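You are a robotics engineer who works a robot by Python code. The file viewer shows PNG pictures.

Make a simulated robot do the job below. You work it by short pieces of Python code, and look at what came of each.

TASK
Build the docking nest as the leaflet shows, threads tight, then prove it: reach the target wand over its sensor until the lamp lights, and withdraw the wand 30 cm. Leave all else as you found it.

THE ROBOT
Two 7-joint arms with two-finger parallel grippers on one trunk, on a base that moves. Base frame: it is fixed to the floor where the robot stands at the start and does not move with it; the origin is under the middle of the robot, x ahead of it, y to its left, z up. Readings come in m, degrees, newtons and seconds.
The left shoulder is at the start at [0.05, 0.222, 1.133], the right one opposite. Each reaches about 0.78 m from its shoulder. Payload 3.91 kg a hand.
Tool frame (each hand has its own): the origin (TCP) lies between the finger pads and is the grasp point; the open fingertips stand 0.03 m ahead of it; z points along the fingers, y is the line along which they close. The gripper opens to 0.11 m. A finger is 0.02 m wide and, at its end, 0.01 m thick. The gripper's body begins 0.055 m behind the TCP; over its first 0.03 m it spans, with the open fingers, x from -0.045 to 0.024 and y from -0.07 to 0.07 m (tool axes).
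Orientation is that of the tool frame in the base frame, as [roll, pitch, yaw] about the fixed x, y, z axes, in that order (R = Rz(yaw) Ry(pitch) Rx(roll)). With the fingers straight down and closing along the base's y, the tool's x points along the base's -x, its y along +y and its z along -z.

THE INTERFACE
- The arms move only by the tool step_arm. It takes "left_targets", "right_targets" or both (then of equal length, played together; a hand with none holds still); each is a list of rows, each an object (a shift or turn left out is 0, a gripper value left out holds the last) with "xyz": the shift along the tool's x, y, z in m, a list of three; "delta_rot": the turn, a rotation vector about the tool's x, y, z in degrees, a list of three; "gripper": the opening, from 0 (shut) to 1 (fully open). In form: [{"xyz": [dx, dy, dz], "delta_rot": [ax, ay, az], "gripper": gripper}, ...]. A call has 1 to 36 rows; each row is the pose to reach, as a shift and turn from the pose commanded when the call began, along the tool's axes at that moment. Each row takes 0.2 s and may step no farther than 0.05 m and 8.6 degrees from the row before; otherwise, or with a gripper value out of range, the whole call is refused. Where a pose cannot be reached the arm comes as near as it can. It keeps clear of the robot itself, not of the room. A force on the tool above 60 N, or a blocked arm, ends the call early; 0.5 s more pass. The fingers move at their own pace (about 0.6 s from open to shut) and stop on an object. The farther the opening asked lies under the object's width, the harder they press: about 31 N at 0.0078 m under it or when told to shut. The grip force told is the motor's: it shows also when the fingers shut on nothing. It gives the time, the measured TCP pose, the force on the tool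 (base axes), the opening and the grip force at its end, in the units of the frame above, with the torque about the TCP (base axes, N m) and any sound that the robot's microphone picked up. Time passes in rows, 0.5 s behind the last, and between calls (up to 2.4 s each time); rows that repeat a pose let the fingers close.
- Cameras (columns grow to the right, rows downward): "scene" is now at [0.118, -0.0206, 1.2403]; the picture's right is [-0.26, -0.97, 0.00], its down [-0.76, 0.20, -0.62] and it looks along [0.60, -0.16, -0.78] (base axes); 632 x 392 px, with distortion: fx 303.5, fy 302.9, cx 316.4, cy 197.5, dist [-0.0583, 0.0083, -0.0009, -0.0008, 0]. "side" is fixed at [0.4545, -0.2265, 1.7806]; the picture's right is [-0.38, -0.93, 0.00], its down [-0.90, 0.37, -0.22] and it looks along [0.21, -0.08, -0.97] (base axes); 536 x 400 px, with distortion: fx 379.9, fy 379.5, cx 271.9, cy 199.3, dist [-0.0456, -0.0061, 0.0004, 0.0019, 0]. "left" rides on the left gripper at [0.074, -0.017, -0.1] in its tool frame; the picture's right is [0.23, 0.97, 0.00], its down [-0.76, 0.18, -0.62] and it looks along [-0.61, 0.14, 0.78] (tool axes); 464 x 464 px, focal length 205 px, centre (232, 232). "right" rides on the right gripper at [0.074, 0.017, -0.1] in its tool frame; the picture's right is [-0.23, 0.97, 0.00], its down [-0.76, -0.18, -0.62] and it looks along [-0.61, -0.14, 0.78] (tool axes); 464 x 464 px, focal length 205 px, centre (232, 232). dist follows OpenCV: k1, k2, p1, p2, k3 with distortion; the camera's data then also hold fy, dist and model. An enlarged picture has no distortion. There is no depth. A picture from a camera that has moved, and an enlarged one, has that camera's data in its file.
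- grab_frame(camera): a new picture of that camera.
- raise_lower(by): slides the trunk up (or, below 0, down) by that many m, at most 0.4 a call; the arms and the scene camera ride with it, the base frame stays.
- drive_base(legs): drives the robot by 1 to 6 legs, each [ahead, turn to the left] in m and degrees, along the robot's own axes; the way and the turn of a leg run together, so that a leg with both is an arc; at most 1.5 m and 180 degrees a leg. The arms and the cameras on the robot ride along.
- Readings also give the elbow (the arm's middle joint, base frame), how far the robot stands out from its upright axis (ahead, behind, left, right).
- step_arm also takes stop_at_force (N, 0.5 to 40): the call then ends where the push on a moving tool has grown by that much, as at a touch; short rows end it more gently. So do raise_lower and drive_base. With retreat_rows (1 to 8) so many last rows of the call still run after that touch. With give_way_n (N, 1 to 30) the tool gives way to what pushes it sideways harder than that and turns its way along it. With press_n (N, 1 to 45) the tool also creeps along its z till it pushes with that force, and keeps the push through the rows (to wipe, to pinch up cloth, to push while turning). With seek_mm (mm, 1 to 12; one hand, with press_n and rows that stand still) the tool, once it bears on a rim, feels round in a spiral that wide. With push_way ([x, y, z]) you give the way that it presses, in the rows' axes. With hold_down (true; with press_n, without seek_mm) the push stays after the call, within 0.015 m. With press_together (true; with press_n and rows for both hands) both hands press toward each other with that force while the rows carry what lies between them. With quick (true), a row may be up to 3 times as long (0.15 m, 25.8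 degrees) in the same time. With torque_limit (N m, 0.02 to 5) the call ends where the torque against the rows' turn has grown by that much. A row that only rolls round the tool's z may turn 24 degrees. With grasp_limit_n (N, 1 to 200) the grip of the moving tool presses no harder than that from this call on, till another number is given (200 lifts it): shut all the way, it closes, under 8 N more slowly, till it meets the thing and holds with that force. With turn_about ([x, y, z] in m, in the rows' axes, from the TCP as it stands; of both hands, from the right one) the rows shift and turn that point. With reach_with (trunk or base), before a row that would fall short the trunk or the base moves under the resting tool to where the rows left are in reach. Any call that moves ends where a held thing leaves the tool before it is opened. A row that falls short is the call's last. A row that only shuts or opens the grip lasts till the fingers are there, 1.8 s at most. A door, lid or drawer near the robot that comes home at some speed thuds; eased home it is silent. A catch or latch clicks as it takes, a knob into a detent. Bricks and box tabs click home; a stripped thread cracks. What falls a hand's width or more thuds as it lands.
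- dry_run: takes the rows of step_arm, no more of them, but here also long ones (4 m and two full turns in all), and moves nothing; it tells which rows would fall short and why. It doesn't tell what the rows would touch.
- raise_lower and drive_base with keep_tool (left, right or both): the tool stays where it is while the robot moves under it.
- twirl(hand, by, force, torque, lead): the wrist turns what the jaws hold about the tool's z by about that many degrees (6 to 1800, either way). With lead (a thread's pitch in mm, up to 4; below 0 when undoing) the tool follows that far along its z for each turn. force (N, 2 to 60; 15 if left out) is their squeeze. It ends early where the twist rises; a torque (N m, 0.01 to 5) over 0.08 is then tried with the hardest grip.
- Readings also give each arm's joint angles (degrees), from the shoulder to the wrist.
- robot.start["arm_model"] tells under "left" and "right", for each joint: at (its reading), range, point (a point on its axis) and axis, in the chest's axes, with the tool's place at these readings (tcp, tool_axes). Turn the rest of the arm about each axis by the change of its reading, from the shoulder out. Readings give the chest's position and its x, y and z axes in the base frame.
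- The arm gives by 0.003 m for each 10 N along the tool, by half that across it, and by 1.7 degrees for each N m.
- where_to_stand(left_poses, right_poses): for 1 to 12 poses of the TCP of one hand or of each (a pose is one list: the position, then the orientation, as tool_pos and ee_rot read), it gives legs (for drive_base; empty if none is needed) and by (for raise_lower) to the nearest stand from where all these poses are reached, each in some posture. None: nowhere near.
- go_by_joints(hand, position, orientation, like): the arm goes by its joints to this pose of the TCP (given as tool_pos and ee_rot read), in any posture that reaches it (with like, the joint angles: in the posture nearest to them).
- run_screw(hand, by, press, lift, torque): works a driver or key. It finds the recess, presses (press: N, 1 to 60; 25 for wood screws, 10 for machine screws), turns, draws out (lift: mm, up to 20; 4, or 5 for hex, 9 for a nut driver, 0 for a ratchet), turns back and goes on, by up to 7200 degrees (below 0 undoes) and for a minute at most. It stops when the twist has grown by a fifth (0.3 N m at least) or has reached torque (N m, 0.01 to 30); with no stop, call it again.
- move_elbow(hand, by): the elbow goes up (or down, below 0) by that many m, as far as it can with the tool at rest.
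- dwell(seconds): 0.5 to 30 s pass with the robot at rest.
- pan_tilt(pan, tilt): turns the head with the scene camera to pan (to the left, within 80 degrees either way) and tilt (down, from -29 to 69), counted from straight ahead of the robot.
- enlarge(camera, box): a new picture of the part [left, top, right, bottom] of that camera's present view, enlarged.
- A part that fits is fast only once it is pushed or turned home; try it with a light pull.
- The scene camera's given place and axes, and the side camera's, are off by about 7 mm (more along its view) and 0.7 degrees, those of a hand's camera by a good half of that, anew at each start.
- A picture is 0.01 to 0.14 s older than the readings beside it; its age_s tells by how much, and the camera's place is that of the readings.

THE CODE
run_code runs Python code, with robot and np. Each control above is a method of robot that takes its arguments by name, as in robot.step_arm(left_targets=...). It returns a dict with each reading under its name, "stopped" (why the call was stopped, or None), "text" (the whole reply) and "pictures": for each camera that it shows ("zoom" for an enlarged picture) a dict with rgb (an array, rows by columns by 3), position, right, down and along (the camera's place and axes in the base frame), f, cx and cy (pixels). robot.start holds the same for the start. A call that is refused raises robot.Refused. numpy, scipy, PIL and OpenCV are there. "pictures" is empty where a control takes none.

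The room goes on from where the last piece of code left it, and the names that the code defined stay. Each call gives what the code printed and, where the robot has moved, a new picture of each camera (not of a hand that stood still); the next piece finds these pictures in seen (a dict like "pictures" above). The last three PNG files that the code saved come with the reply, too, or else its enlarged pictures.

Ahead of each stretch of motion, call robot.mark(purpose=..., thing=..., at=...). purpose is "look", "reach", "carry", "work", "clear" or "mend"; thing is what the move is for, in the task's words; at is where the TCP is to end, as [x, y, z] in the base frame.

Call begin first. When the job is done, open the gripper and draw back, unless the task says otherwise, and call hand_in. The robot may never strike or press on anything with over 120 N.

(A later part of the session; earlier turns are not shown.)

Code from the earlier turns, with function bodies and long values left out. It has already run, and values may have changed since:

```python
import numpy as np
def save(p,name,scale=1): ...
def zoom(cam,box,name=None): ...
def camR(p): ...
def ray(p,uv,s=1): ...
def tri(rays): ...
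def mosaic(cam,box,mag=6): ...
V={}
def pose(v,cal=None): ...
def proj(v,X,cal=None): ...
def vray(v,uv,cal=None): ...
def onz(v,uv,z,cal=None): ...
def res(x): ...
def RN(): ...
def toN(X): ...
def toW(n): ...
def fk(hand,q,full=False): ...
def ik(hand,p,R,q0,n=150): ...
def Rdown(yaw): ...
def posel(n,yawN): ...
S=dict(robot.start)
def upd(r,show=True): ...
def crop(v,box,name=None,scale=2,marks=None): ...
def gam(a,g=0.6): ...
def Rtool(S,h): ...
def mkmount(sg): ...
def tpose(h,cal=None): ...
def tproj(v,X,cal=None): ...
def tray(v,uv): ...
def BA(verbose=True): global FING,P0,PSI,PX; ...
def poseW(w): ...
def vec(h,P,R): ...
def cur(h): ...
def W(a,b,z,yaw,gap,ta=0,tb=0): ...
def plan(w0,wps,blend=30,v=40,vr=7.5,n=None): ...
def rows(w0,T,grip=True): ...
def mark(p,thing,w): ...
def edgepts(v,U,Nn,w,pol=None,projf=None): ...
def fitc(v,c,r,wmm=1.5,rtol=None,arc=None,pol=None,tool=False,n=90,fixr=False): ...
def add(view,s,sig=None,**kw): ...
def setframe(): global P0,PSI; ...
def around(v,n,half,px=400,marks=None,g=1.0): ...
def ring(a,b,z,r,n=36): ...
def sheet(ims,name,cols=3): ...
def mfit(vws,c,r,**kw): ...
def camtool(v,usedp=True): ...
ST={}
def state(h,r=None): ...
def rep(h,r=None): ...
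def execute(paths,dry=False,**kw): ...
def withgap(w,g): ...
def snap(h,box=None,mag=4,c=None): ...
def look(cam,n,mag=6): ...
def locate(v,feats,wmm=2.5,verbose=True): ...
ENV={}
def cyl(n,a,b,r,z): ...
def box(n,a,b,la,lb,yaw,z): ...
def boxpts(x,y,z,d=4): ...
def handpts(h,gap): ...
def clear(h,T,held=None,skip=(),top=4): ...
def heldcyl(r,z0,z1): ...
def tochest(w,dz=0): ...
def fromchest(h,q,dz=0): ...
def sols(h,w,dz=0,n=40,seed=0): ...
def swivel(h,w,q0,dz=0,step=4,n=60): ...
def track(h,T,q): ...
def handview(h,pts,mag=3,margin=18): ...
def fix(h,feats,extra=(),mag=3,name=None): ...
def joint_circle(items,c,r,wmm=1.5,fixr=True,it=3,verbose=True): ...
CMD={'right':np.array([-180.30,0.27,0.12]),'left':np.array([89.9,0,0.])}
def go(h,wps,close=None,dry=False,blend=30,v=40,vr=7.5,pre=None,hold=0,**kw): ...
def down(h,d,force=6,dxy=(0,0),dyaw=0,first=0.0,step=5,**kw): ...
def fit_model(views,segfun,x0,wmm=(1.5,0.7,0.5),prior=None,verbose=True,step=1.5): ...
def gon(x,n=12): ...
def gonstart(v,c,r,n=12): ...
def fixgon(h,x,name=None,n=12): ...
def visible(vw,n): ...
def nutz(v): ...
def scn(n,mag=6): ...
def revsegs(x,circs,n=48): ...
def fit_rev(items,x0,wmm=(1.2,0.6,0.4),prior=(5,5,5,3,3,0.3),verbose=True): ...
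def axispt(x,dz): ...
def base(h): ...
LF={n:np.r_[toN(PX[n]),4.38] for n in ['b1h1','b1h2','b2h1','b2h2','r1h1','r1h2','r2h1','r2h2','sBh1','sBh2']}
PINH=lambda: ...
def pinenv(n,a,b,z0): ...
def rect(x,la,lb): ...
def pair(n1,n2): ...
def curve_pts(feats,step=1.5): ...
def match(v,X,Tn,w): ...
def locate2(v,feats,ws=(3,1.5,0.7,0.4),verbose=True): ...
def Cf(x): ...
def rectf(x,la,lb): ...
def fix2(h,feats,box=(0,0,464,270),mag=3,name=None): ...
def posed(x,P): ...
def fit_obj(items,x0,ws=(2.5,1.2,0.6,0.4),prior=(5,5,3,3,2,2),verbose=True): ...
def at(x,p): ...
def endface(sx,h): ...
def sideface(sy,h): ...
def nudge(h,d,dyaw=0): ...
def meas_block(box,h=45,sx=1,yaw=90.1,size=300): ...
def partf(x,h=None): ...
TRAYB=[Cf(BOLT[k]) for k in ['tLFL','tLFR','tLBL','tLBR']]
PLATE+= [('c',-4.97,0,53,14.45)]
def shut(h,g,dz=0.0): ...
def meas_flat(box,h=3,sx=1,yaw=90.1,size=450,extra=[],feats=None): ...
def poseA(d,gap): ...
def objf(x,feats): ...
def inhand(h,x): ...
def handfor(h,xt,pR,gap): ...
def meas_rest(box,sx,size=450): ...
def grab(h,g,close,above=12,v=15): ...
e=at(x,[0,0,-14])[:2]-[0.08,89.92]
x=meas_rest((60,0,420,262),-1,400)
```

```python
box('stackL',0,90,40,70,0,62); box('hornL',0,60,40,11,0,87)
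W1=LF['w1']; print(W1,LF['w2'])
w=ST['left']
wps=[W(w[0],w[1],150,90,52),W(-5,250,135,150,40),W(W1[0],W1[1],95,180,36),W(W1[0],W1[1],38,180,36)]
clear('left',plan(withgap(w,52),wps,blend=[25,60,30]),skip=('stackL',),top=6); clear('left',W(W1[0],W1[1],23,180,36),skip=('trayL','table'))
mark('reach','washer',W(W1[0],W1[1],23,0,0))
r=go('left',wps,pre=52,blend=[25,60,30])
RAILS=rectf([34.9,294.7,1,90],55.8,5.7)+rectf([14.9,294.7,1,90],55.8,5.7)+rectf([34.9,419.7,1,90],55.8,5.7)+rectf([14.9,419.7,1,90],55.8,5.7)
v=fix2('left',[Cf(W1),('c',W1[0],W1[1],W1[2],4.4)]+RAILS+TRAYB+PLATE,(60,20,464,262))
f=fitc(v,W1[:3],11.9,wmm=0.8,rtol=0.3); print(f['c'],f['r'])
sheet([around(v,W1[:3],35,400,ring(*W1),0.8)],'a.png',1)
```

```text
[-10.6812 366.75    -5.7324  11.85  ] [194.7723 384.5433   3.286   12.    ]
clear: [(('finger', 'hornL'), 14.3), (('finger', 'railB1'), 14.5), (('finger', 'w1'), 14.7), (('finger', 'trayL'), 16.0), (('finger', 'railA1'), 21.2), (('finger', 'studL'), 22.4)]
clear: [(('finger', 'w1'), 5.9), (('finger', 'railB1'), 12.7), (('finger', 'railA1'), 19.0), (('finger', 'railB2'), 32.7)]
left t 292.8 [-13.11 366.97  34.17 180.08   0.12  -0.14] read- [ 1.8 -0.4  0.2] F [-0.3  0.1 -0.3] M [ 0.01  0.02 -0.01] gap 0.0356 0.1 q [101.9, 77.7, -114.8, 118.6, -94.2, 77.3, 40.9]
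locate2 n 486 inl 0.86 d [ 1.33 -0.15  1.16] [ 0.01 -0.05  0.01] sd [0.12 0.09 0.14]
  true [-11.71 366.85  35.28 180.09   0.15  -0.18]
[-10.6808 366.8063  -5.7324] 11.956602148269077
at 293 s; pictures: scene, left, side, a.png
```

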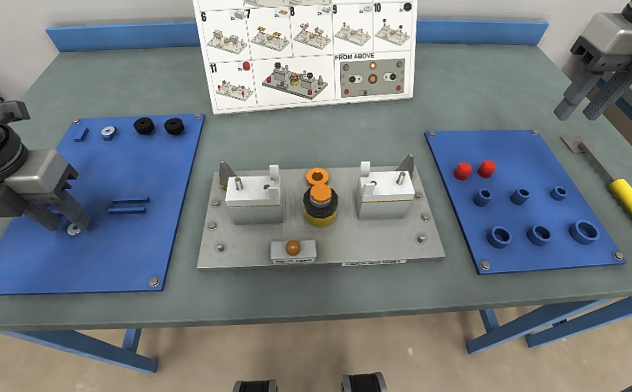

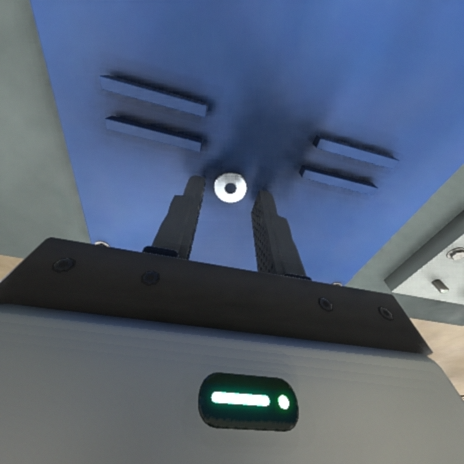

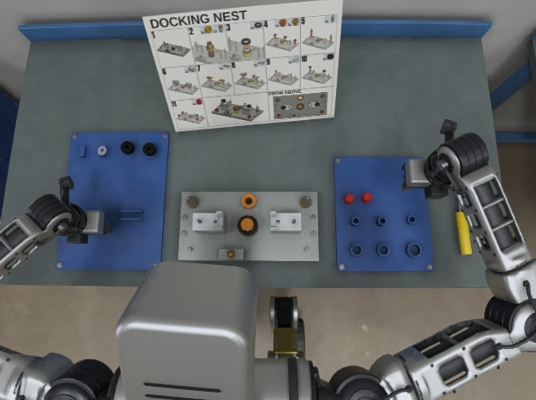

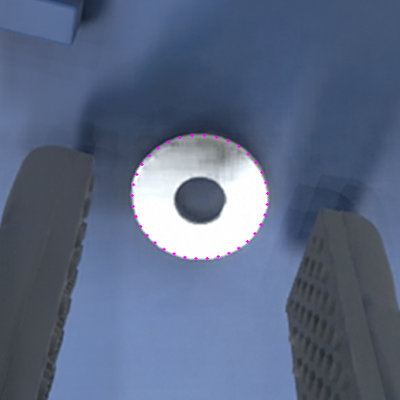

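```python
r=down('left',15,3,(1.0,-0.05),first=4,step=2)
w0=base('left'); w=w0+[0,0,-0.5,0,0,0,0]
r=execute({'left':(w0,np.array([withgap(w,g_) for g_ in (31,27,23,18,18)]))})
v=fix2('left',RAILS+TRAYB+PLATE,(60,20,464,262))
f=fitc(v,W1[:3],11.9,wmm=2,rtol=0.3); print(f['c'],f['r'],f['inl'])
sheet([around(v,W1[:3],35,400,ring(*f['c'],f['r']),0.8)],'a.png',1)
```

```text
left t 294.8 [-10.78 367.29  23.17 180.13   0.09  -0.15] read- [0.8 0.1 0. ] F [-0.6  0.9  0.5] M [-0.01 -0.03  0.02] gap 0.0356 0.0 q [100.1, 77.1, -115.2, 117.8, -95.3, 75.4, 41.0]
   >> stopped in row 7 (left hand): the force on the tool changed by as much as was asked; the commanded pose now lies on the row's line, as far along as the tool got {'stopped in row 7 (left hand)': "the force on the tool changed by as much as was asked; the commanded pose now lies on the row's line, as far along as the tool got"}
left t 296.2 [-10.06 368.35  23.04 180.08   0.17  -0.15] read- [ 1.1 -0.5  0.3] F [ 0.4 -0.4  0.3] M [-0.03 -0.01  0.  ] gap 0.0228 19.9 q [100.1, 76.9, -115.1, 117.6, -95.3, 75.4, 41.0]
   >> None {'left_mean force': [0.07, -0.12, 0.15], 'right_mean force': [-0.02, -0.24, 0.2]}
locate2 n 271 inl 0.79 d [ 0.18 -1.37  0.57] [0.01 0.01 0.13] sd [0.14 0.18 0.14]
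  true [ -9.86 366.83  23.62 180.21   0.18  -0.14]
[-11.093  366.8921  -5.7324] 12.001798570349143 0.8888888888888888
at 296 s; pictures: scene, left, side, a.png
```

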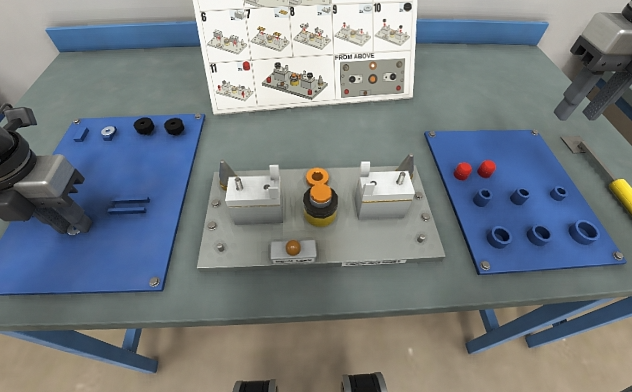

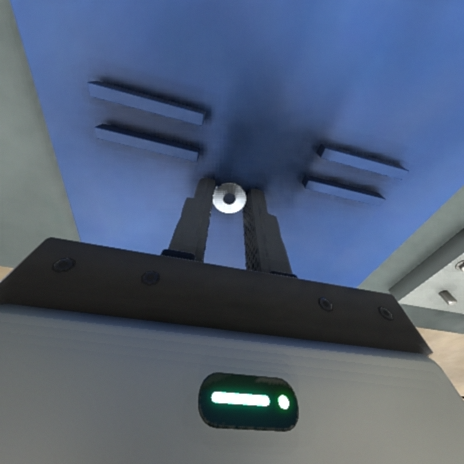

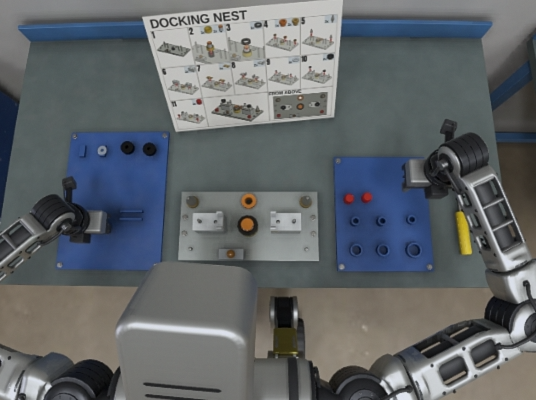

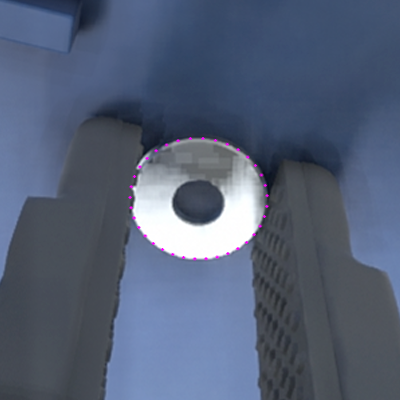

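```python
BOFF=f['c']-ST['left'][:3]; print(BOFF); ENV.pop('w1')
wps=[W(ST['left'][0],ST['left'][1],110,180,18),W(0,150,148,180,18),W(-0.3,-107.5,148,180,18),W(-0.3,-107.5,121,180,18)]
T=plan(base('left'),wps,blend=[35,60,18]); clear('left',np.array([withgap(x_,23) for x_ in T[1:]]),heldcyl(12,29,32),skip=('trayL','table'),top=6)
mark('carry','washer',W(0,-108,94,0,0))
r=go('left',wps,blend=[35,60,18])
def meas_washer(size=450):
    v=fix2('left',PLATE,(0,0,464,262)); c0=ST['left'][:3]+BOFF; V['h2']=snap('left',mag=6,c=[0,0,33]); V['h2']['dpose']=v['dpose']; V['sc']=scn(c0-[0,0,8],mag=6)
    x,mks=fit_rev([(V['h2'],[(0,12,(-70,70)),(0,12,(110,250)),(0,4.4,(0,360))]),(V['sc'],[(0,12,(-70,70)),(0,12,(110,250)),(0,4.4,(0,360))])],c0,wmm=(1.5,0.8,0.5,0.3),prior=(3,3,1,3,5,0.1))
    sb=108*np.sign(c0[1]); sheet([around(V[k],c0-[0,0,5],25,size,np.vstack([m,ring(0.08,sb*0.9992,81.4,2.7)]),1) for k,m in zip(['h2','sc'],mks)],'a.png',2); return x
x=meas_washer()
```

```text
[ -1.2295   0.0609 -29.3529]
clear: [(('held', 'studR'), 8.1), (('finger', 'studR'), 12.2), (('finger', 'hornR'), 20.4), (('held', 'stackR'), 27.0), (('held', 'hornR'), 28.5), (('held', 'hornL'), 29.0)]
left t 299.9 [   0.17 -108.32  121.11  180.18    0.15   -0.1 ] read- [0.4 0.2 0.4] F [-1.1  0.2  0.1] M [ 0.03 -0.01  0.01] gap 0.0228 19.9 q [103.8, -10.1, -99.0, 78.4, -74.3, 82.0, 86.5]
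locate2 n 528 inl 0.91 d [0.88 0.8  0.09] [-0.    0.05 -0.04] sd [0.16 0.21 0.08]
  true [   0.96 -107.52  121.28  180.14    0.12   -0.05]
scene fix 4 [ 0.02 -0.11 -0.03] 0.3
rev [   0.14 -107.36   92.86    0.53   -0.34   -0.03] n 299 inl 0.84
at 300 s; pictures: scene, left, side, a.png
```

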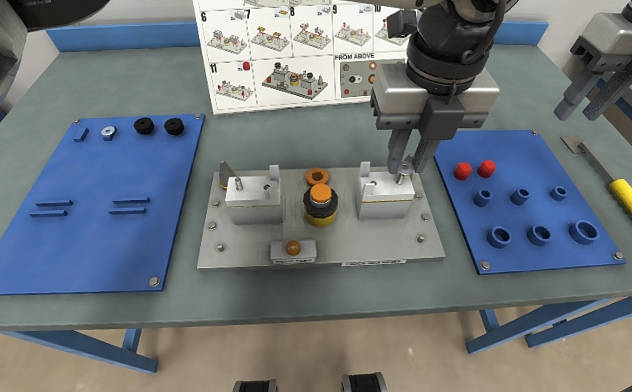

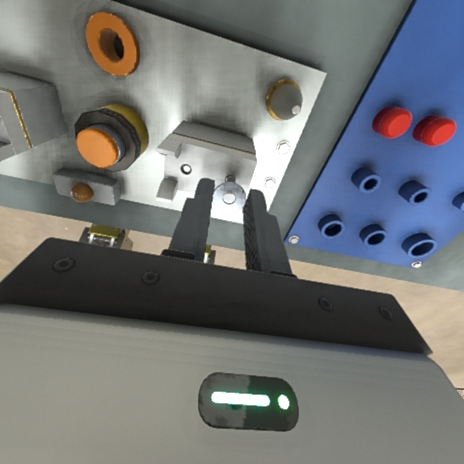

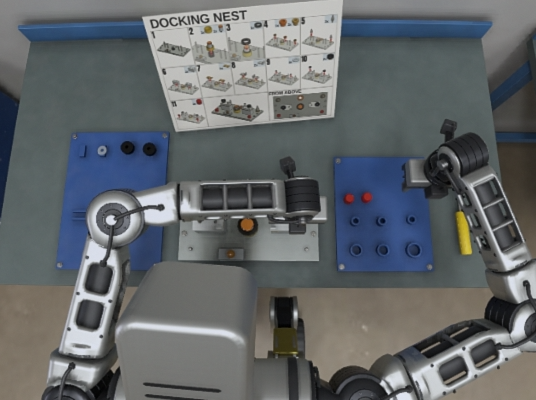

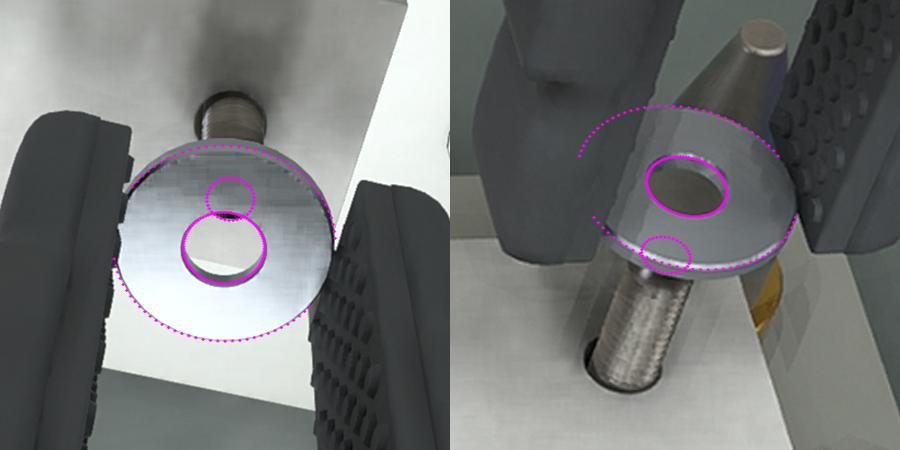

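```python
BOFF=x[:3]-ST['left'][:3]
nudge('left',(-0.05,-0.55,-7.3))
x=meas_washer(300); e=x[:2]-[0.08,-107.9]; print(e)
if np.hypot(*e)<0.8:
    r=down('left',x[2]-64.4+1.5,4,dxy=(-e*0.7 if np.hypot(*e)>0.45 else (0,0)),step=3); x=meas_washer(400)
```

```text
left t 300.5 [   1.86 -106.62  112.74  180.02    0.12   -0.17] read- [ 1.3 -1.5  2.2] F [-0.1  0.4 -0.6] M [ 0.01  0.   -0.01] gap 0.0228 19.5 q [103.0, -10.2, -99.7, 78.5, -74.9, 81.1, 86.5]
locate2 n 520 inl 0.9 d [ 0.41 -0.37  0.32] [-0.01  0.08  0.09] sd [0.15 0.2  0.08]
  true [   2.18 -107.17  113.16  180.12    0.08   -0.1 ]
scene fix 4 [-0.01 -0.07  0.03] 0.3
rev [   1.3  -107.05   84.56    0.61   -0.37   -0.04] n 291 inl 0.81
[1.2224 0.8546]
at 301 s; pictures: scene, left, side, a.png
```

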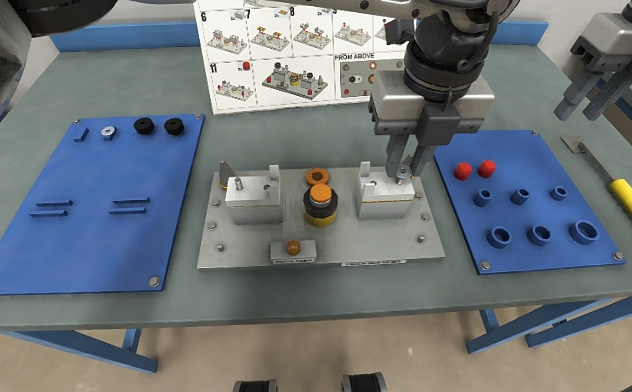

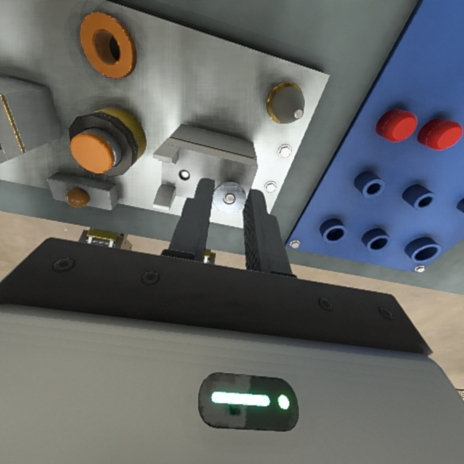

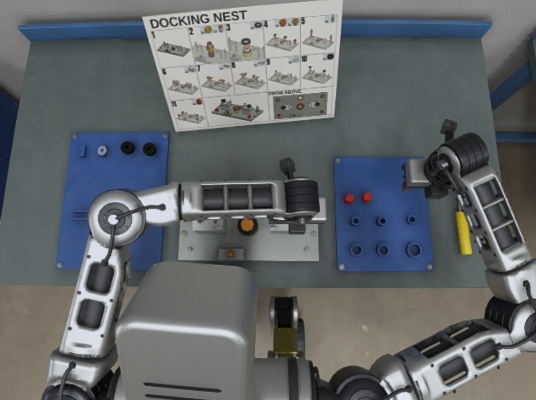

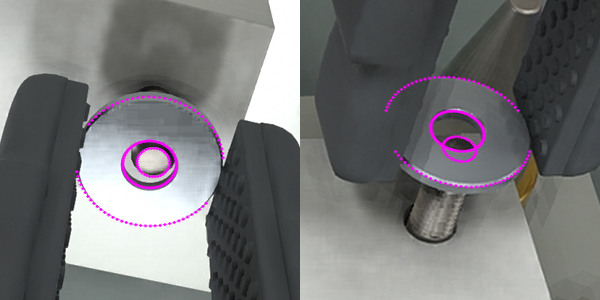

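```python
nudge('left',(-1.1,-0.8,0))
x=meas_washer(300); e=x[:2]-[0.08,-107.9]; print(e)
if np.hypot(*e)<0.85:
    r=down('left',x[2]-64.4+1.5,4,step=3); x=meas_washer(400)
```

```text
left t 301.0 [  -0.47 -108.64  112.62  180.11    0.07   -0.12] read- [2.4 1.1 1.8] F [ 0.8 -0.1 -0.5] M [ 0.02 -0.05  0.02] gap 0.0228 20.3 q [103.0, -10.3, -99.7, 78.5, -74.9, 81.1, 86.7]
locate2 n 523 inl 0.91 d [1.75 0.75 0.53] [0.02 0.03 0.04] sd [0.15 0.2  0.07]
  true [   1.23 -107.93  113.2   180.15    0.07   -0.08]
scene fix 4 [-0.01 -0.07 -0.05] 0.4
rev [   0.35 -107.83   84.68    0.14   -0.11   -0.03] n 287 inl 0.79
[0.2743 0.0696]
left t 303.5 [   1.11 -107.02   93.32  180.22    0.09   -0.12] read- [-0.7 -2.  -0. ] F [ 0.2 -0.3 -0.5] M [-0.02 -0.02 -0.03] gap 0.0228 19.8 q [101.1, -10.6, -101.5, 78.8, -76.5, 79.2, 87.1]
   >> stopped in row 8 (left hand): the force on the tool changed by as much as was asked; the commanded pose now lies on the row's line, as far along as the tool got {'stopped in row 8 (left hand)': "the force on the tool changed by as much as was asked; the commanded pose now lies on the row's line, as far along as the tool got"}
locate2 n 508 inl 0.88 d [-0.34 -0.81 -0.6 ] [-0.04  0.09 -0.08] sd [0.13 0.18 0.07]
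  true [   0.64 -107.86   92.82  180.14    0.01   -0.05]
scene fix 4 [ 0.03 -0.12 -0.07] 0.3
rev [  -0.21 -107.92   64.02    0.52   -0.7    -0.04] n 293 inl 0.68
at 304 s; pictures: scene, left, side, a.png
```

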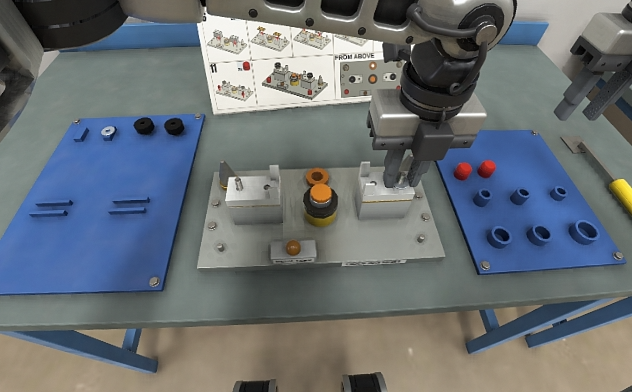

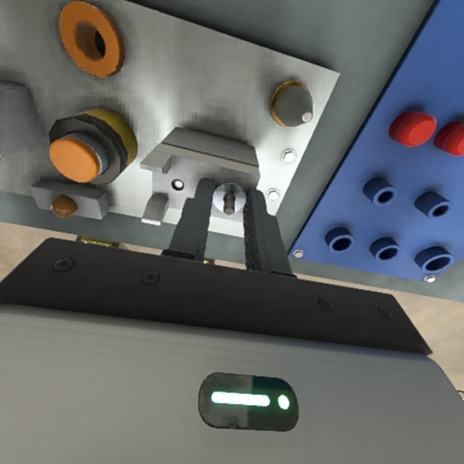

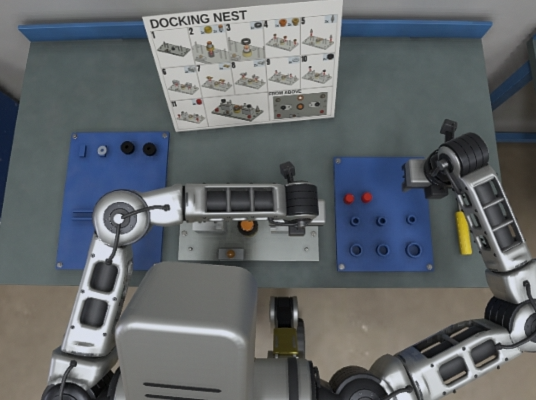

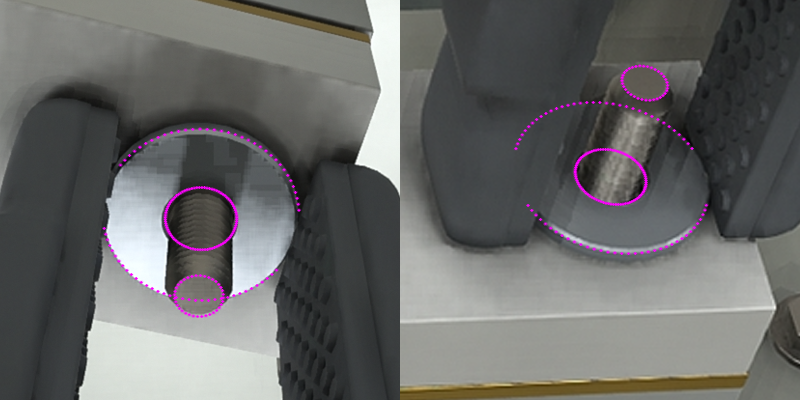

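```python
pd=fit_model([V[k] for k in ['side0','left1','left6']],lambda p:rect([p[0],p[1],1,0],p[2],p[3]),[195,444,32,14],wmm=(3,1.5,0.7,0.5))
W2=LF['w2']; w=ST['left']
wps=[W(w[0],w[1],150,180,34),W(90,130,150,180,36),W(W2[0]+1,W2[1],100,180,36),W(W2[0]+1,W2[1],46,180,36)]
clear('left',plan(withgap(w,34),wps,blend=[25,60,30]),skip=('stackR',),top=6); clear('left',W(W2[0],W2[1],30.5,180,36),skip=('table',))
mark('reach','washer',W(W2[0],W2[1],31,0,0))
r=go('left',wps,pre=34,blend=[25,60,30])
TRAYE=rectf([70,347.5,-8.3,0],360,265)
v=fix2('left',[Cf(W2),('c',W2[0],W2[1],W2[2],4.4)]+TRAYB+rectf([pd[0],pd[1],1,0],pd[2],pd[3]),(0,40,464,262))
f=fitc(v,W2[:3],11.9,wmm=0.8,rtol=0.3); print(f['c'],f['r'])
sheet([around(v,W2[:3],35,400,ring(*W2),0.8)],'a.png',1)
```

```text
[194.71 441.99  31.48  18.77] n 146 inl 0.89
clear: [(('finger', 'hornR'), 10.9), (('finger', 'studR'), 12.5), (('finger', 'dowR'), 13.5), (('finger', 'w2'), 13.8), (('finger', 'ped2'), 18.3), (('cam', 'leaflet'), 23.7)]
clear: [(('finger', 'w2'), 5.9), (('finger', 'trayL'), 8.5), (('finger', 'ped2'), 10.5), (('finger', 'k1'), 17.4)]
left t 307.8 [191.95 385.06  45.92 180.36  -0.04  -0.22] read- [ 1.5 -0.3  0.2] F [-1.  -1.   0.1] M [-0.01  0.02 -0.01] gap 0.0357 0.1 q [91.4, 43.1, -103.3, 58.5, -82.6, 79.9, 15.0]
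locate2 n 296 inl 0.9 d [ 0.45 -1.11  0.72] [ 0.22 -0.07  0.08] sd [0.17 0.13 0.08]
  true [192.38 384.24  46.6  180.44   0.19  -0.2 ]
[194.832  384.5981   3.286 ] 11.955416362161726
at 308 s; pictures: scene, left, side, a.png
```

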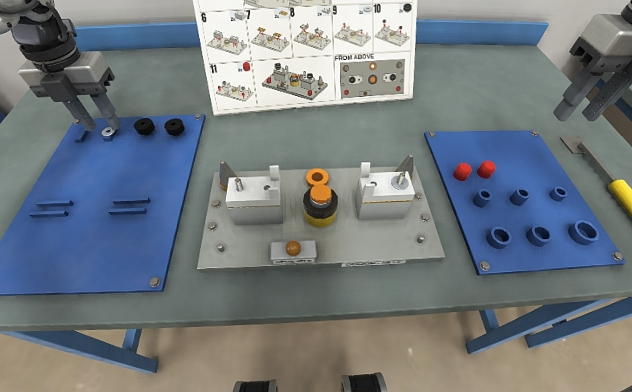

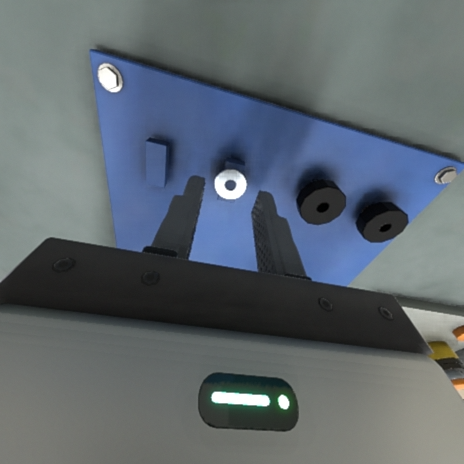

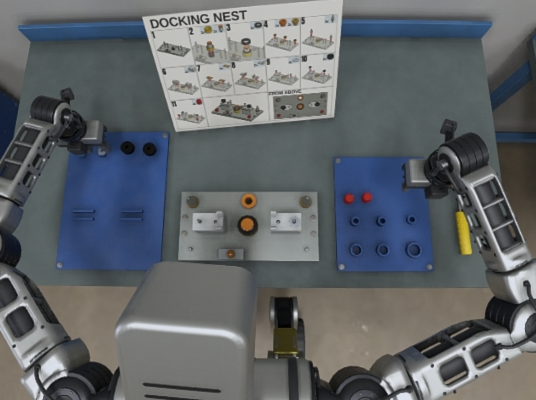

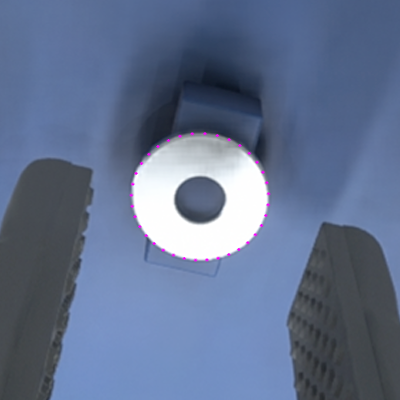

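```python
V['left7']=v
g=W(W2[0],W2[1],30.0,180,35); w0=base('left'); T=plan(w0,[g+[0,0,9,0,0,0,0],g],v=10,blend=4); T=np.vstack([T]+[withgap(g,g_) for g_ in (31,27,23,18)])
r=execute({'left':(w0,T)}); CMD['left']=g[3:6].copy()
assert 0.021<S['left_finger_gap']<0.025
ST['left'][:3]=0.6*g[:3]+0.4*ST['left'][:3]; ENV.pop('w2')
wps=[W(ST['left'][0],ST['left'][1],110,180,18),W(-1.5,108,150,180,18),W(-1.5,108,120,180,18)]
T=plan(base('left'),wps,blend=[35,20]); clear('left',np.array([withgap(x_,23) for x_ in T[1:]]),heldcyl(12,26,29),skip=('trayL','table'),top=6)
mark('carry','washer',W(0,108,93,0,0))
r=go('left',wps,blend=[35,20])
BOFF=np.array([0,0,-26.7]); 
v=snap('left',mag=6,c=[0,0,28]); f=fitc(v,[0,0,26.7],11.95,wmm=2.5,rtol=0.4,tool=True); print(f['c'],f['r']); s_=11.95/f['r']; P_=tpose('left')[0]*1000; ct=P_+(f['c']-P_)*s_; print(ct)
BOFF=RN().T@poseW(ST['left'])[1]@ct
x=meas_washer()
```

```text
left t 310.0 [193.9  385.8   28.65 180.36  -0.01  -0.26] read- [ 1.2 -0.2  0.7] F [-1.3  0.7  0.3] M [-0.01  0.01  0.  ] gap 0.0233 19.4 q [89.3, 42.1, -103.3, 56.4, -82.7, 78.1, 14.0]
   >> None {'left_mean force': [0.06, 0.12, 0.4], 'right_mean force': [0.08, 0.12, 0.21]}
clear: [(('held', 'studL'), 10.0), (('finger', 'studL'), 11.8), (('finger', 'hornL'), 20.7), (('finger', 'stackL'), 28.0), (('held', 'stackL'), 29.0), (('finger', 'dowL'), 30.7)]
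left t 313.2 [ -1.77 107.   118.31 180.46   0.02  -0.21] read- [1.6 0.5 0.4] F [-0.3 -0.   0.1] M [-0.01 -0.03  0.03] gap 0.023 19.9 q [105.5, 31.4, -101.9, 115.1, -79.6, 81.1, 81.9]
[-0.4638 -0.3517 26.7   ] 11.891612428594991
[-0.8118 -0.2812 27.3079]
locate2 n 614 inl 0.91 d [ 1.35 -0.19  0.9 ] [-0.06 -0.01 -0.02] sd [0.16 0.12 0.1 ]
  true [ -0.37 106.75 119.18 180.45  -0.04  -0.25]
scene fix 4 [ 0.01 -0.15 -0.18] 1.6
rev [ -0.47 106.73  93.47   2.51  -0.22  -0.01] n 304 inl 0.83
at 313 s; pictures: scene, left, side, a.png
```

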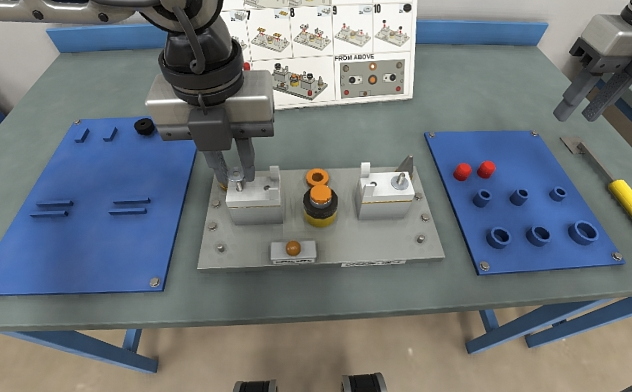

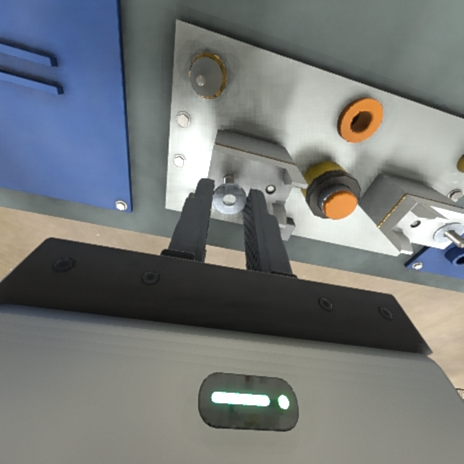

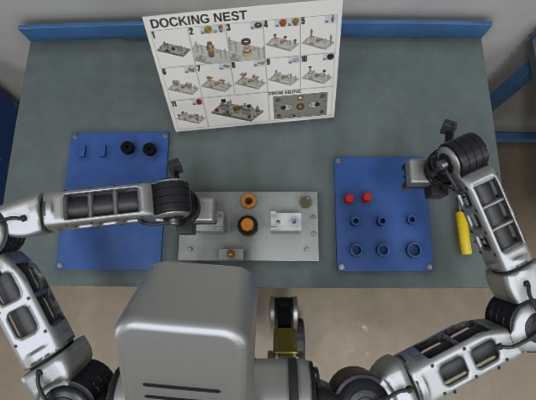

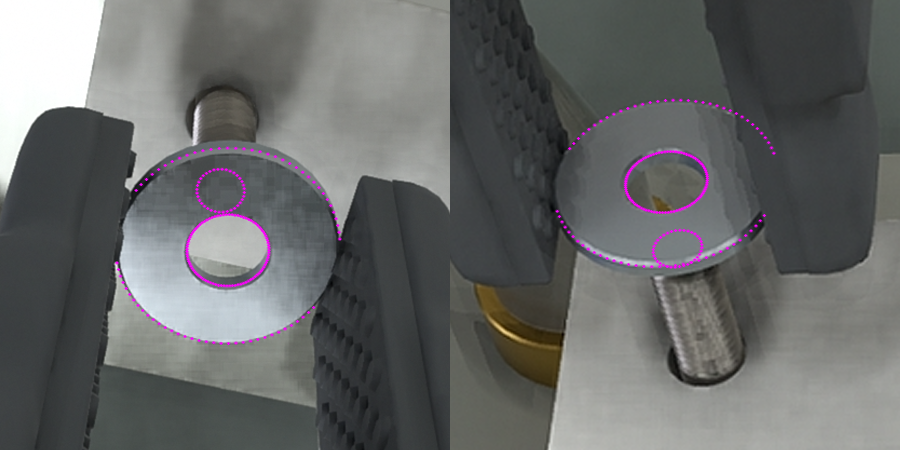

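```python
BOFF=x[:3]-ST['left'][:3]
nudge('left',(0.1,1.1,-7.3))
x=meas_washer(300); e=x[:2]-[0.08,107.93]; print(e)
if np.hypot(*e)<0.85:
    r=down('left',x[2]-64.2,4,dxy=(-e*0.7 if np.hypot(*e)>0.45 else (0,0)),step=3); x=meas_washer(400)
```

```text
left t 313.8 [ -1.15 108.13 111.68 180.42  -0.07  -0.25] read- [ 1.2  0.4 -0.3] F [0.1 0.6 1. ] M [ 0.01 -0.01  0.02] gap 0.023 19.5 q [104.7, 31.6, -102.5, 115.3, -80.7, 80.5, 82.0]
locate2 n 601 inl 0.9 d [1.19 0.15 0.21] [-0.01 -0.03  0.02] sd [0.15 0.11 0.09]
  true [  0.1  108.25 111.85 180.44  -0.07  -0.29]
scene fix 4 [ 0.   -0.03 -0.03] 0.4
rev [  0.02 108.23  86.13   2.58  -0.18  -0.04] n 296 inl 0.8
[-0.0608  0.3008]
left t 316.2 [ -0.46 107.42  92.31 180.53  -0.    -0.22] read- [0.9 1.1 0.5] F [-0.2 -0.3  1.2] M [ 0.01 -0.03  0.02] gap 0.023 19.5 q [102.6, 31.3, -103.9, 115.3, -83.4, 78.9, 82.5]
   >> stopped in row 8 (left hand): the force on the tool changed by as much as was asked; the commanded pose now lies on the row's line, as far along as the tool got {'stopped in row 8 (left hand)': "the force on the tool changed by as much as was asked; the commanded pose now lies on the row's line, as far along as the tool got"}
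locate2 n 539 inl 0.89 d [0.66 0.58 0.95] [-0.   -0.05 -0.08] sd [0.16 0.12 0.09]
  true [  0.27 108.13  93.2  180.45   0.02  -0.27]
scene fix 4 [ 0.04  0.   -0.19] 0.7
rev [  0.22 108.05  67.38   1.94  -0.76  -0.02] n 290 inl 0.66
at 316 s; pictures: scene, left, side, a.png
```

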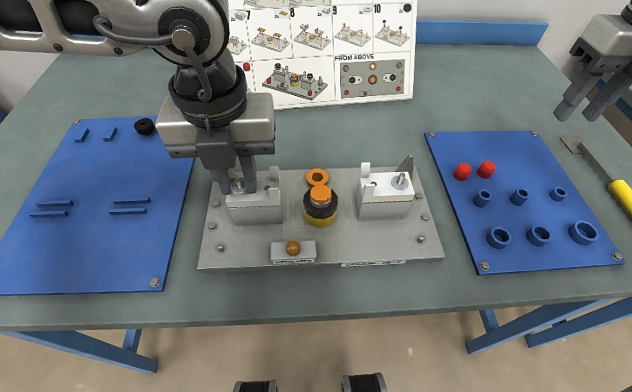

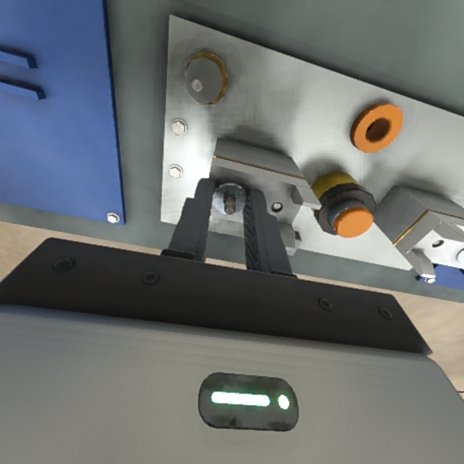

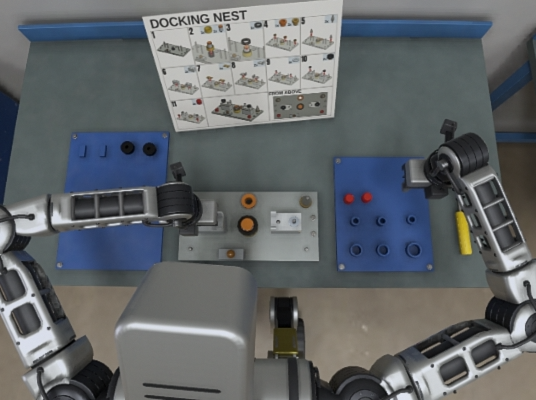

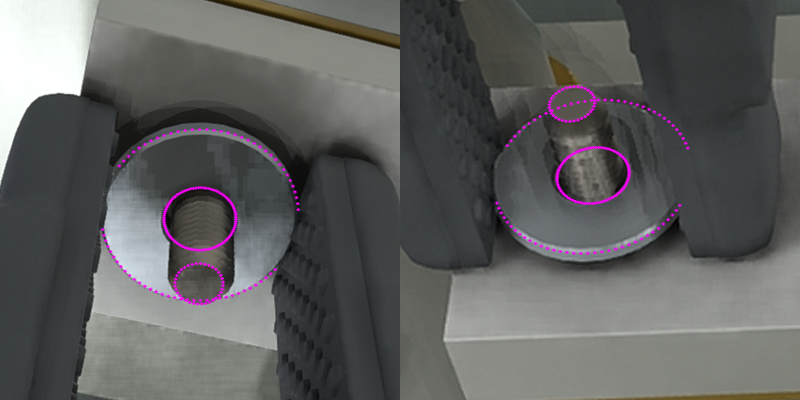

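```python
KN={}
for n,c in (('k1',(199.1,314.9)),('k2',(195,257.9))):
    vs=[V[k] for k in ['side0','scene1','left1','left7']]+([V['left4']] if n=='k1' else [])
    for v_ in vs:
        if 'g' not in v_: v_['g']=dict(v_,rgb=gam(v_['rgb'],0.5)); v_['g'].pop('g',None)
    vs=[v_['g'] for v_ in vs]
    xs_=[fit_model(vs,gon,[*c,14.5,17.3,a]) for a in (0,10,20)]; KN[n]=xs_
ims=[]
for n in KN:
    x=KN[n][1]; mk=np.vstack([np.linspace(A,B,4) for A,B in gon(x)])
    ims+=[around(V[k],[x[0],x[1],5],30,400,mk,0.45) for k in ['side0','scene0','scene1','left7']]
sheet(ims,'a.png',4)
```

```text
[199.49 315.29  13.85  16.88   2.46] n 297 inl 0.87
[199.49 315.29  13.84  16.88   2.38] n 298 inl 0.88
[199.54 315.31  13.71  16.98  31.14] n 284 inl 0.88
[194.82 257.68  13.96  16.78  -8.66] n 217 inl 0.79
[194.91 257.67  13.82  16.82  16.11] n 217 inl 0.87
[194.91 257.67  13.83  16.81  16.2 ] n 217 inl 0.88
at 316 s; pictures: a.png
```

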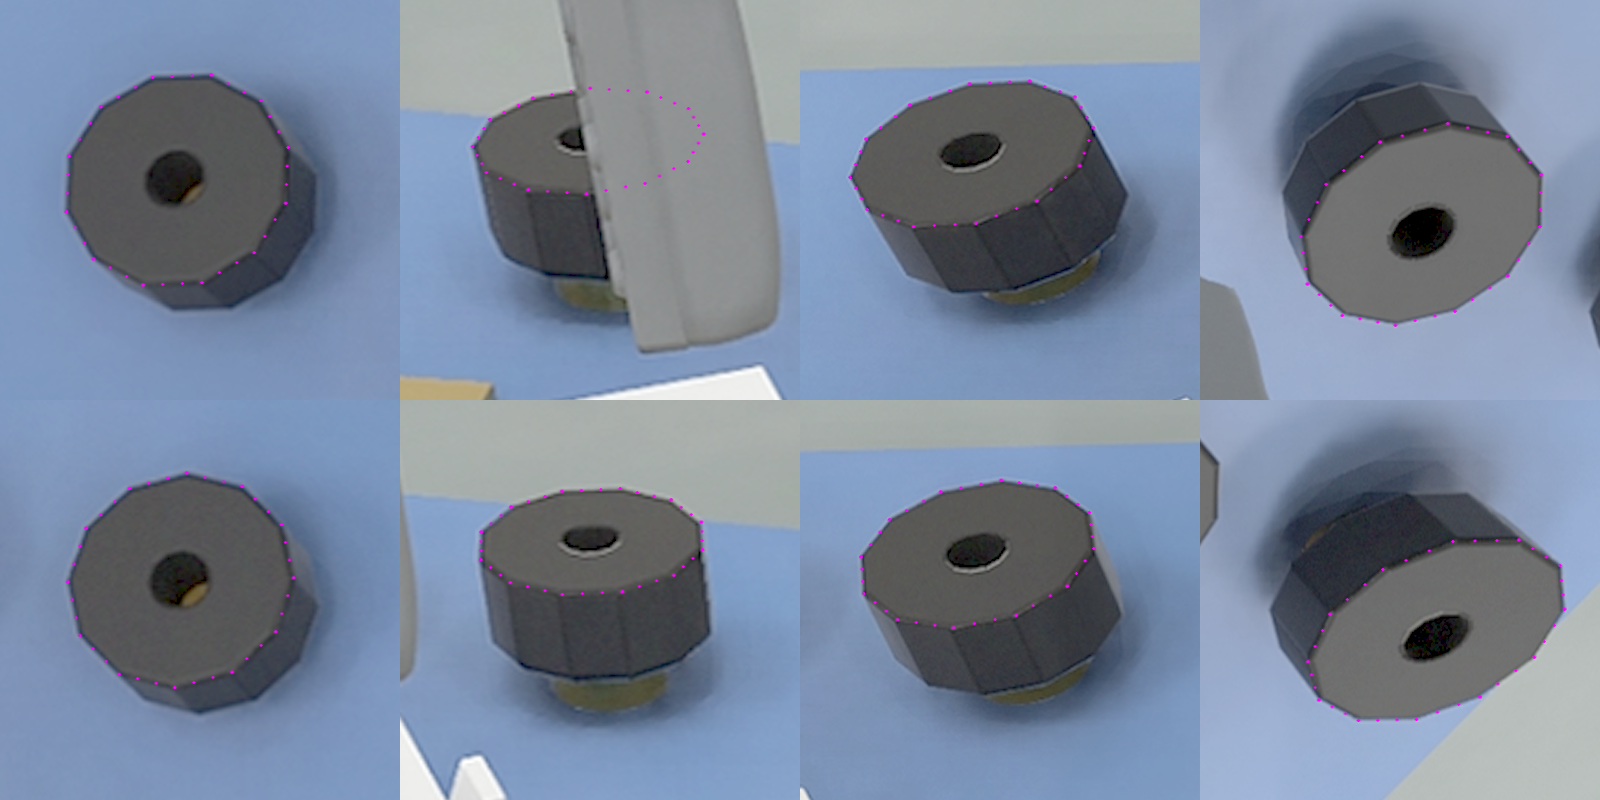

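```python
K1=np.array([199.5,315.3,13.85,16.9,2.0]); K2=np.array([194.9,257.67,13.85,16.85,16.2]); w=ST['left']
cyl('k1',K1[0],K1[1],17,14); cyl('k2',K2[0],K2[1],17,14)
wps=[W(w[0],w[1],150,180,34),W(K1[0]+2,K1[1],125,182,44),W(K1[0]+2,K1[1],57,182,44)]
clear('left',plan(withgap(w,34),wps,blend=[25,35]),skip=('stackL',),top=6); clear('left',W(K1[0],K1[1],33,182,43),skip=('table',))
mark('reach','knob',W(K1[0],K1[1],33,0,0))
r=go('left',wps,pre=34,blend=[25,35])
def gonf(x): return [('s',A,B) for A,B in gon(x)]
v=mosaic('left',[0,40,464,262],3); v['rgb']=gam(v['rgb'],0.6); ST['left']=locate2(v,gonf(K1)+gonf(K2)+TRAYB+rectf([194.7,444,1,0],31.5,13.8)[::2]); print(ST['left'])
V['sc']=scn([0,108,64]); f=fitc(V['sc'],[0,108,64.1],12,wmm=1.5,rtol=0.3); print('left washer',f['c'],f['r'],f['inl'])
sheet([around(v,K1[:3],35,400,curve_pts(gonf(K1))[0],0.8),around(V['sc'],[0,108,64],35,400,ring(0,108,64.1,12))],'a.png',2)
```

```text
clear: [(('finger', 'hornL'), 10.5), (('finger', 'studL'), 12.7), (('finger', 'dowL'), 13.1), (('finger', 'k1'), 13.9), (('finger', 'k2'), 15.2), (('finger', 'trayL'), 35.0)]
clear: [(('finger', 'k1'), 4.5), (('finger', 'k2'), 8.4), (('finger', 'trayL'), 11.0), (('finger', 'ped2'), 29.4)]
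left t 319.6 [200.45 317.61  57.09 182.47  -0.21  -0.06] read- [ 0.3 -0.9  1.4] F [-0.7 -0.7 -0.3] M [-0.02  0.02  0.02] gap 0.0429 0.0 q [93.0, 37.0, -103.6, 61.1, -81.9, 80.8, 25.5]
locate2 n 187 inl 0.9 d [ 0.22 -0.43  0.86] [ 0.06  0.01 -0.04] sd [0.2  0.18 0.08]
[200.6083 317.3112  57.9784 182.4383  -0.1604  -0.0255  44.    ]
scene fix 4 [-0.   -0.01 -0.06] 0.5
left washer [  0.2514 108.4623  64.1   ] 11.946199037355049 0.9222222222222223
at 320 s; pictures: scene, left, side, a.png
```

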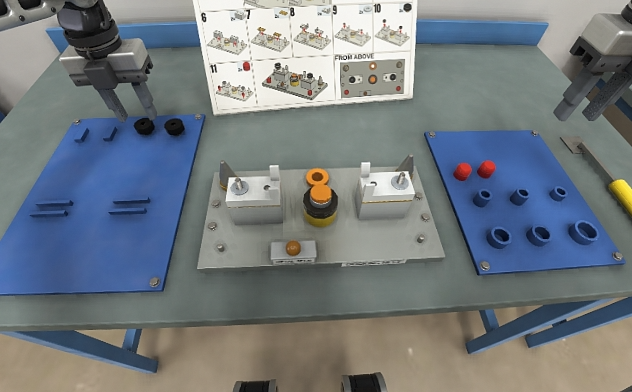

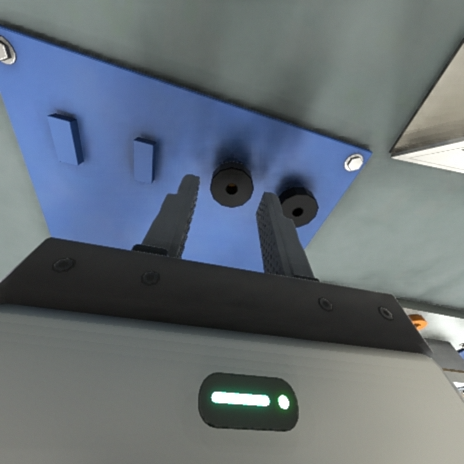

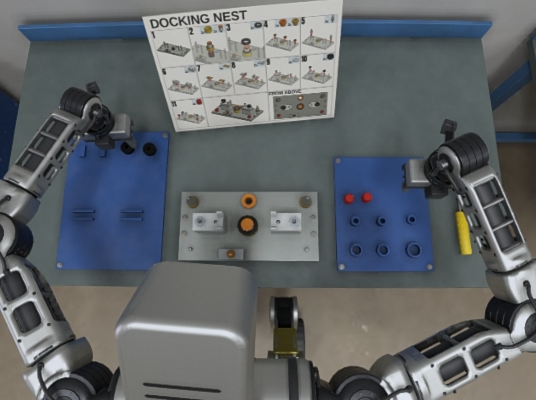

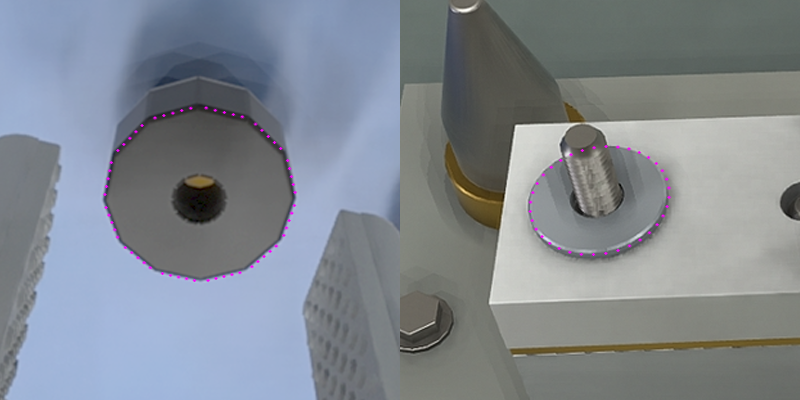

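```python
r=grab('left',W(K1[0],K1[1],34,182,43),21,above=14)
assert 0.030<S['left_finger_gap']<0.035
ENV.pop('k1'); HK=np.vstack([heldcyl(17,19,34),heldcyl(9,34,42)])
wps=[W(ST['left'][0],ST['left'][1],120,182,21),W(85,130,152,182,21),W(-2,-108,158,182,21),W(-2,-108,132,182,21)]
T=plan(base('left'),wps,blend=[35,60,18]); clear('left',np.array([withgap(x_,32) for x_ in T[1:]]),HK,skip=('trayL','table'),top=6)
mark('carry','knob',W(0,-108,106,0,0))
r=go('left',wps,blend=[35,60,18])
KF=gonf([0,0,0,16.85,0])+[('c',0,0,0,4.3)]
def meas_knob(yaw,size=450,box=(0,0,464,262)):
    v=fix2('left',PLATE,box); c0=ST['left'][:3]+BOFF; V['h2']=snap('left',mag=5,c=[0,0,27]); V['h2']['dpose']=v['dpose']; V['sc']=scn(c0-[0,0,12],mag=6)
    for k in('h2','sc'): V[k]['rgb']=gam(np.asarray(V[k]['rgb']),0.55)
    lo=lambda a0,a1:[('s',np.array(A)-[0,0,13.8],np.array(B)-[0,0,13.8]) for A,B in gon([0,0,0,17,0]) if (np.degrees(np.arctan2(*(A+B)[1::-1]))+yaw-a0)%360<a1-a0]
    ca=np.degrees(np.arctan2(*(toN(pose(V['sc'])[0])-c0)[1::-1])); ha=np.degrees(np.arctan2(*(toN(pose(V['h2'])[0])-c0)[1::-1]))
    x,mks=fit_obj([(V['h2'],KF+lo(ha-50,ha+50)),(V['sc'],KF+lo(ca-50,ca+50))],[*c0,yaw],ws=(1.8,1,0.6,0.4),prior=(3,3,1.5,2,1,1)); print('bottom',at(x,[0,0,-21.85]).round(2))
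    sb=108*np.sign(c0[1]); sheet([around(V[k],c0-[0,0,12],32,size,np.vstack([m,ring(0.08,sb*0.9992,81.4,2.7)]),1) for k,m in zip(['h2','sc'],mks)],'a.png',2); return x
BOFF=np.array([0,0,-20.]); x=meas_knob(2.3); BOFF=x[:3]-ST['left'][:3]; print(BOFF)
```

```text
left t 321.1 [199.23 314.47  33.26 182.49  -0.14  -0.07] read- [ 1.2  0.5 -0.2] F [-1.2  0.3  0. ] M [-0.   -0.02 -0.02] gap 0.032 31.1 q [90.5, 36.4, -104.0, 60.6, -82.7, 78.2, 25.8]
   >> None {'left_mean force': [-0.03, -0.26, -0.05], 'right_mean force': [-0.24, -0.25, 0.04]}
clear: [(('held', 'studR'), 9.0), (('cam', 'leaflet'), 15.5), (('finger', 'hornR'), 21.7), (('finger', 'studR'), 24.2), (('held', 'hornR'), 27.5), (('held', 'stackR'), 28.0)]
left t 324.9 [  -1.12 -110.11  129.65  182.37   -0.21   -0.09] read- [ 2.3  1.5 -0.2] F [-0.9 -0.3  1. ] M [-0.01 -0.03  0.01] gap 0.032 30.6 q [103.4, -10.0, -97.3, 78.4, -75.0, 83.3, 89.1]
locate2 n 490 inl 0.89 d [0.65 0.72 0.21] [ 0.04 -0.05 -0.05] sd [0.17 0.23 0.08]
  true [  -0.43 -109.25  129.81  182.32   -0.16   -0.12]
scene fix 4 [ 0.03 -0.1  -0.1 ] 0.5
obj [  -0.11 -109.14  110.37    1.92   -0.15    0.51] n [110, 97] inl 0.73
bottom [  -0.3  -109.19   88.52]
[  0.3226   0.1104 -19.4402]
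at 325 s; pictures: scene, left, side, a.png
```

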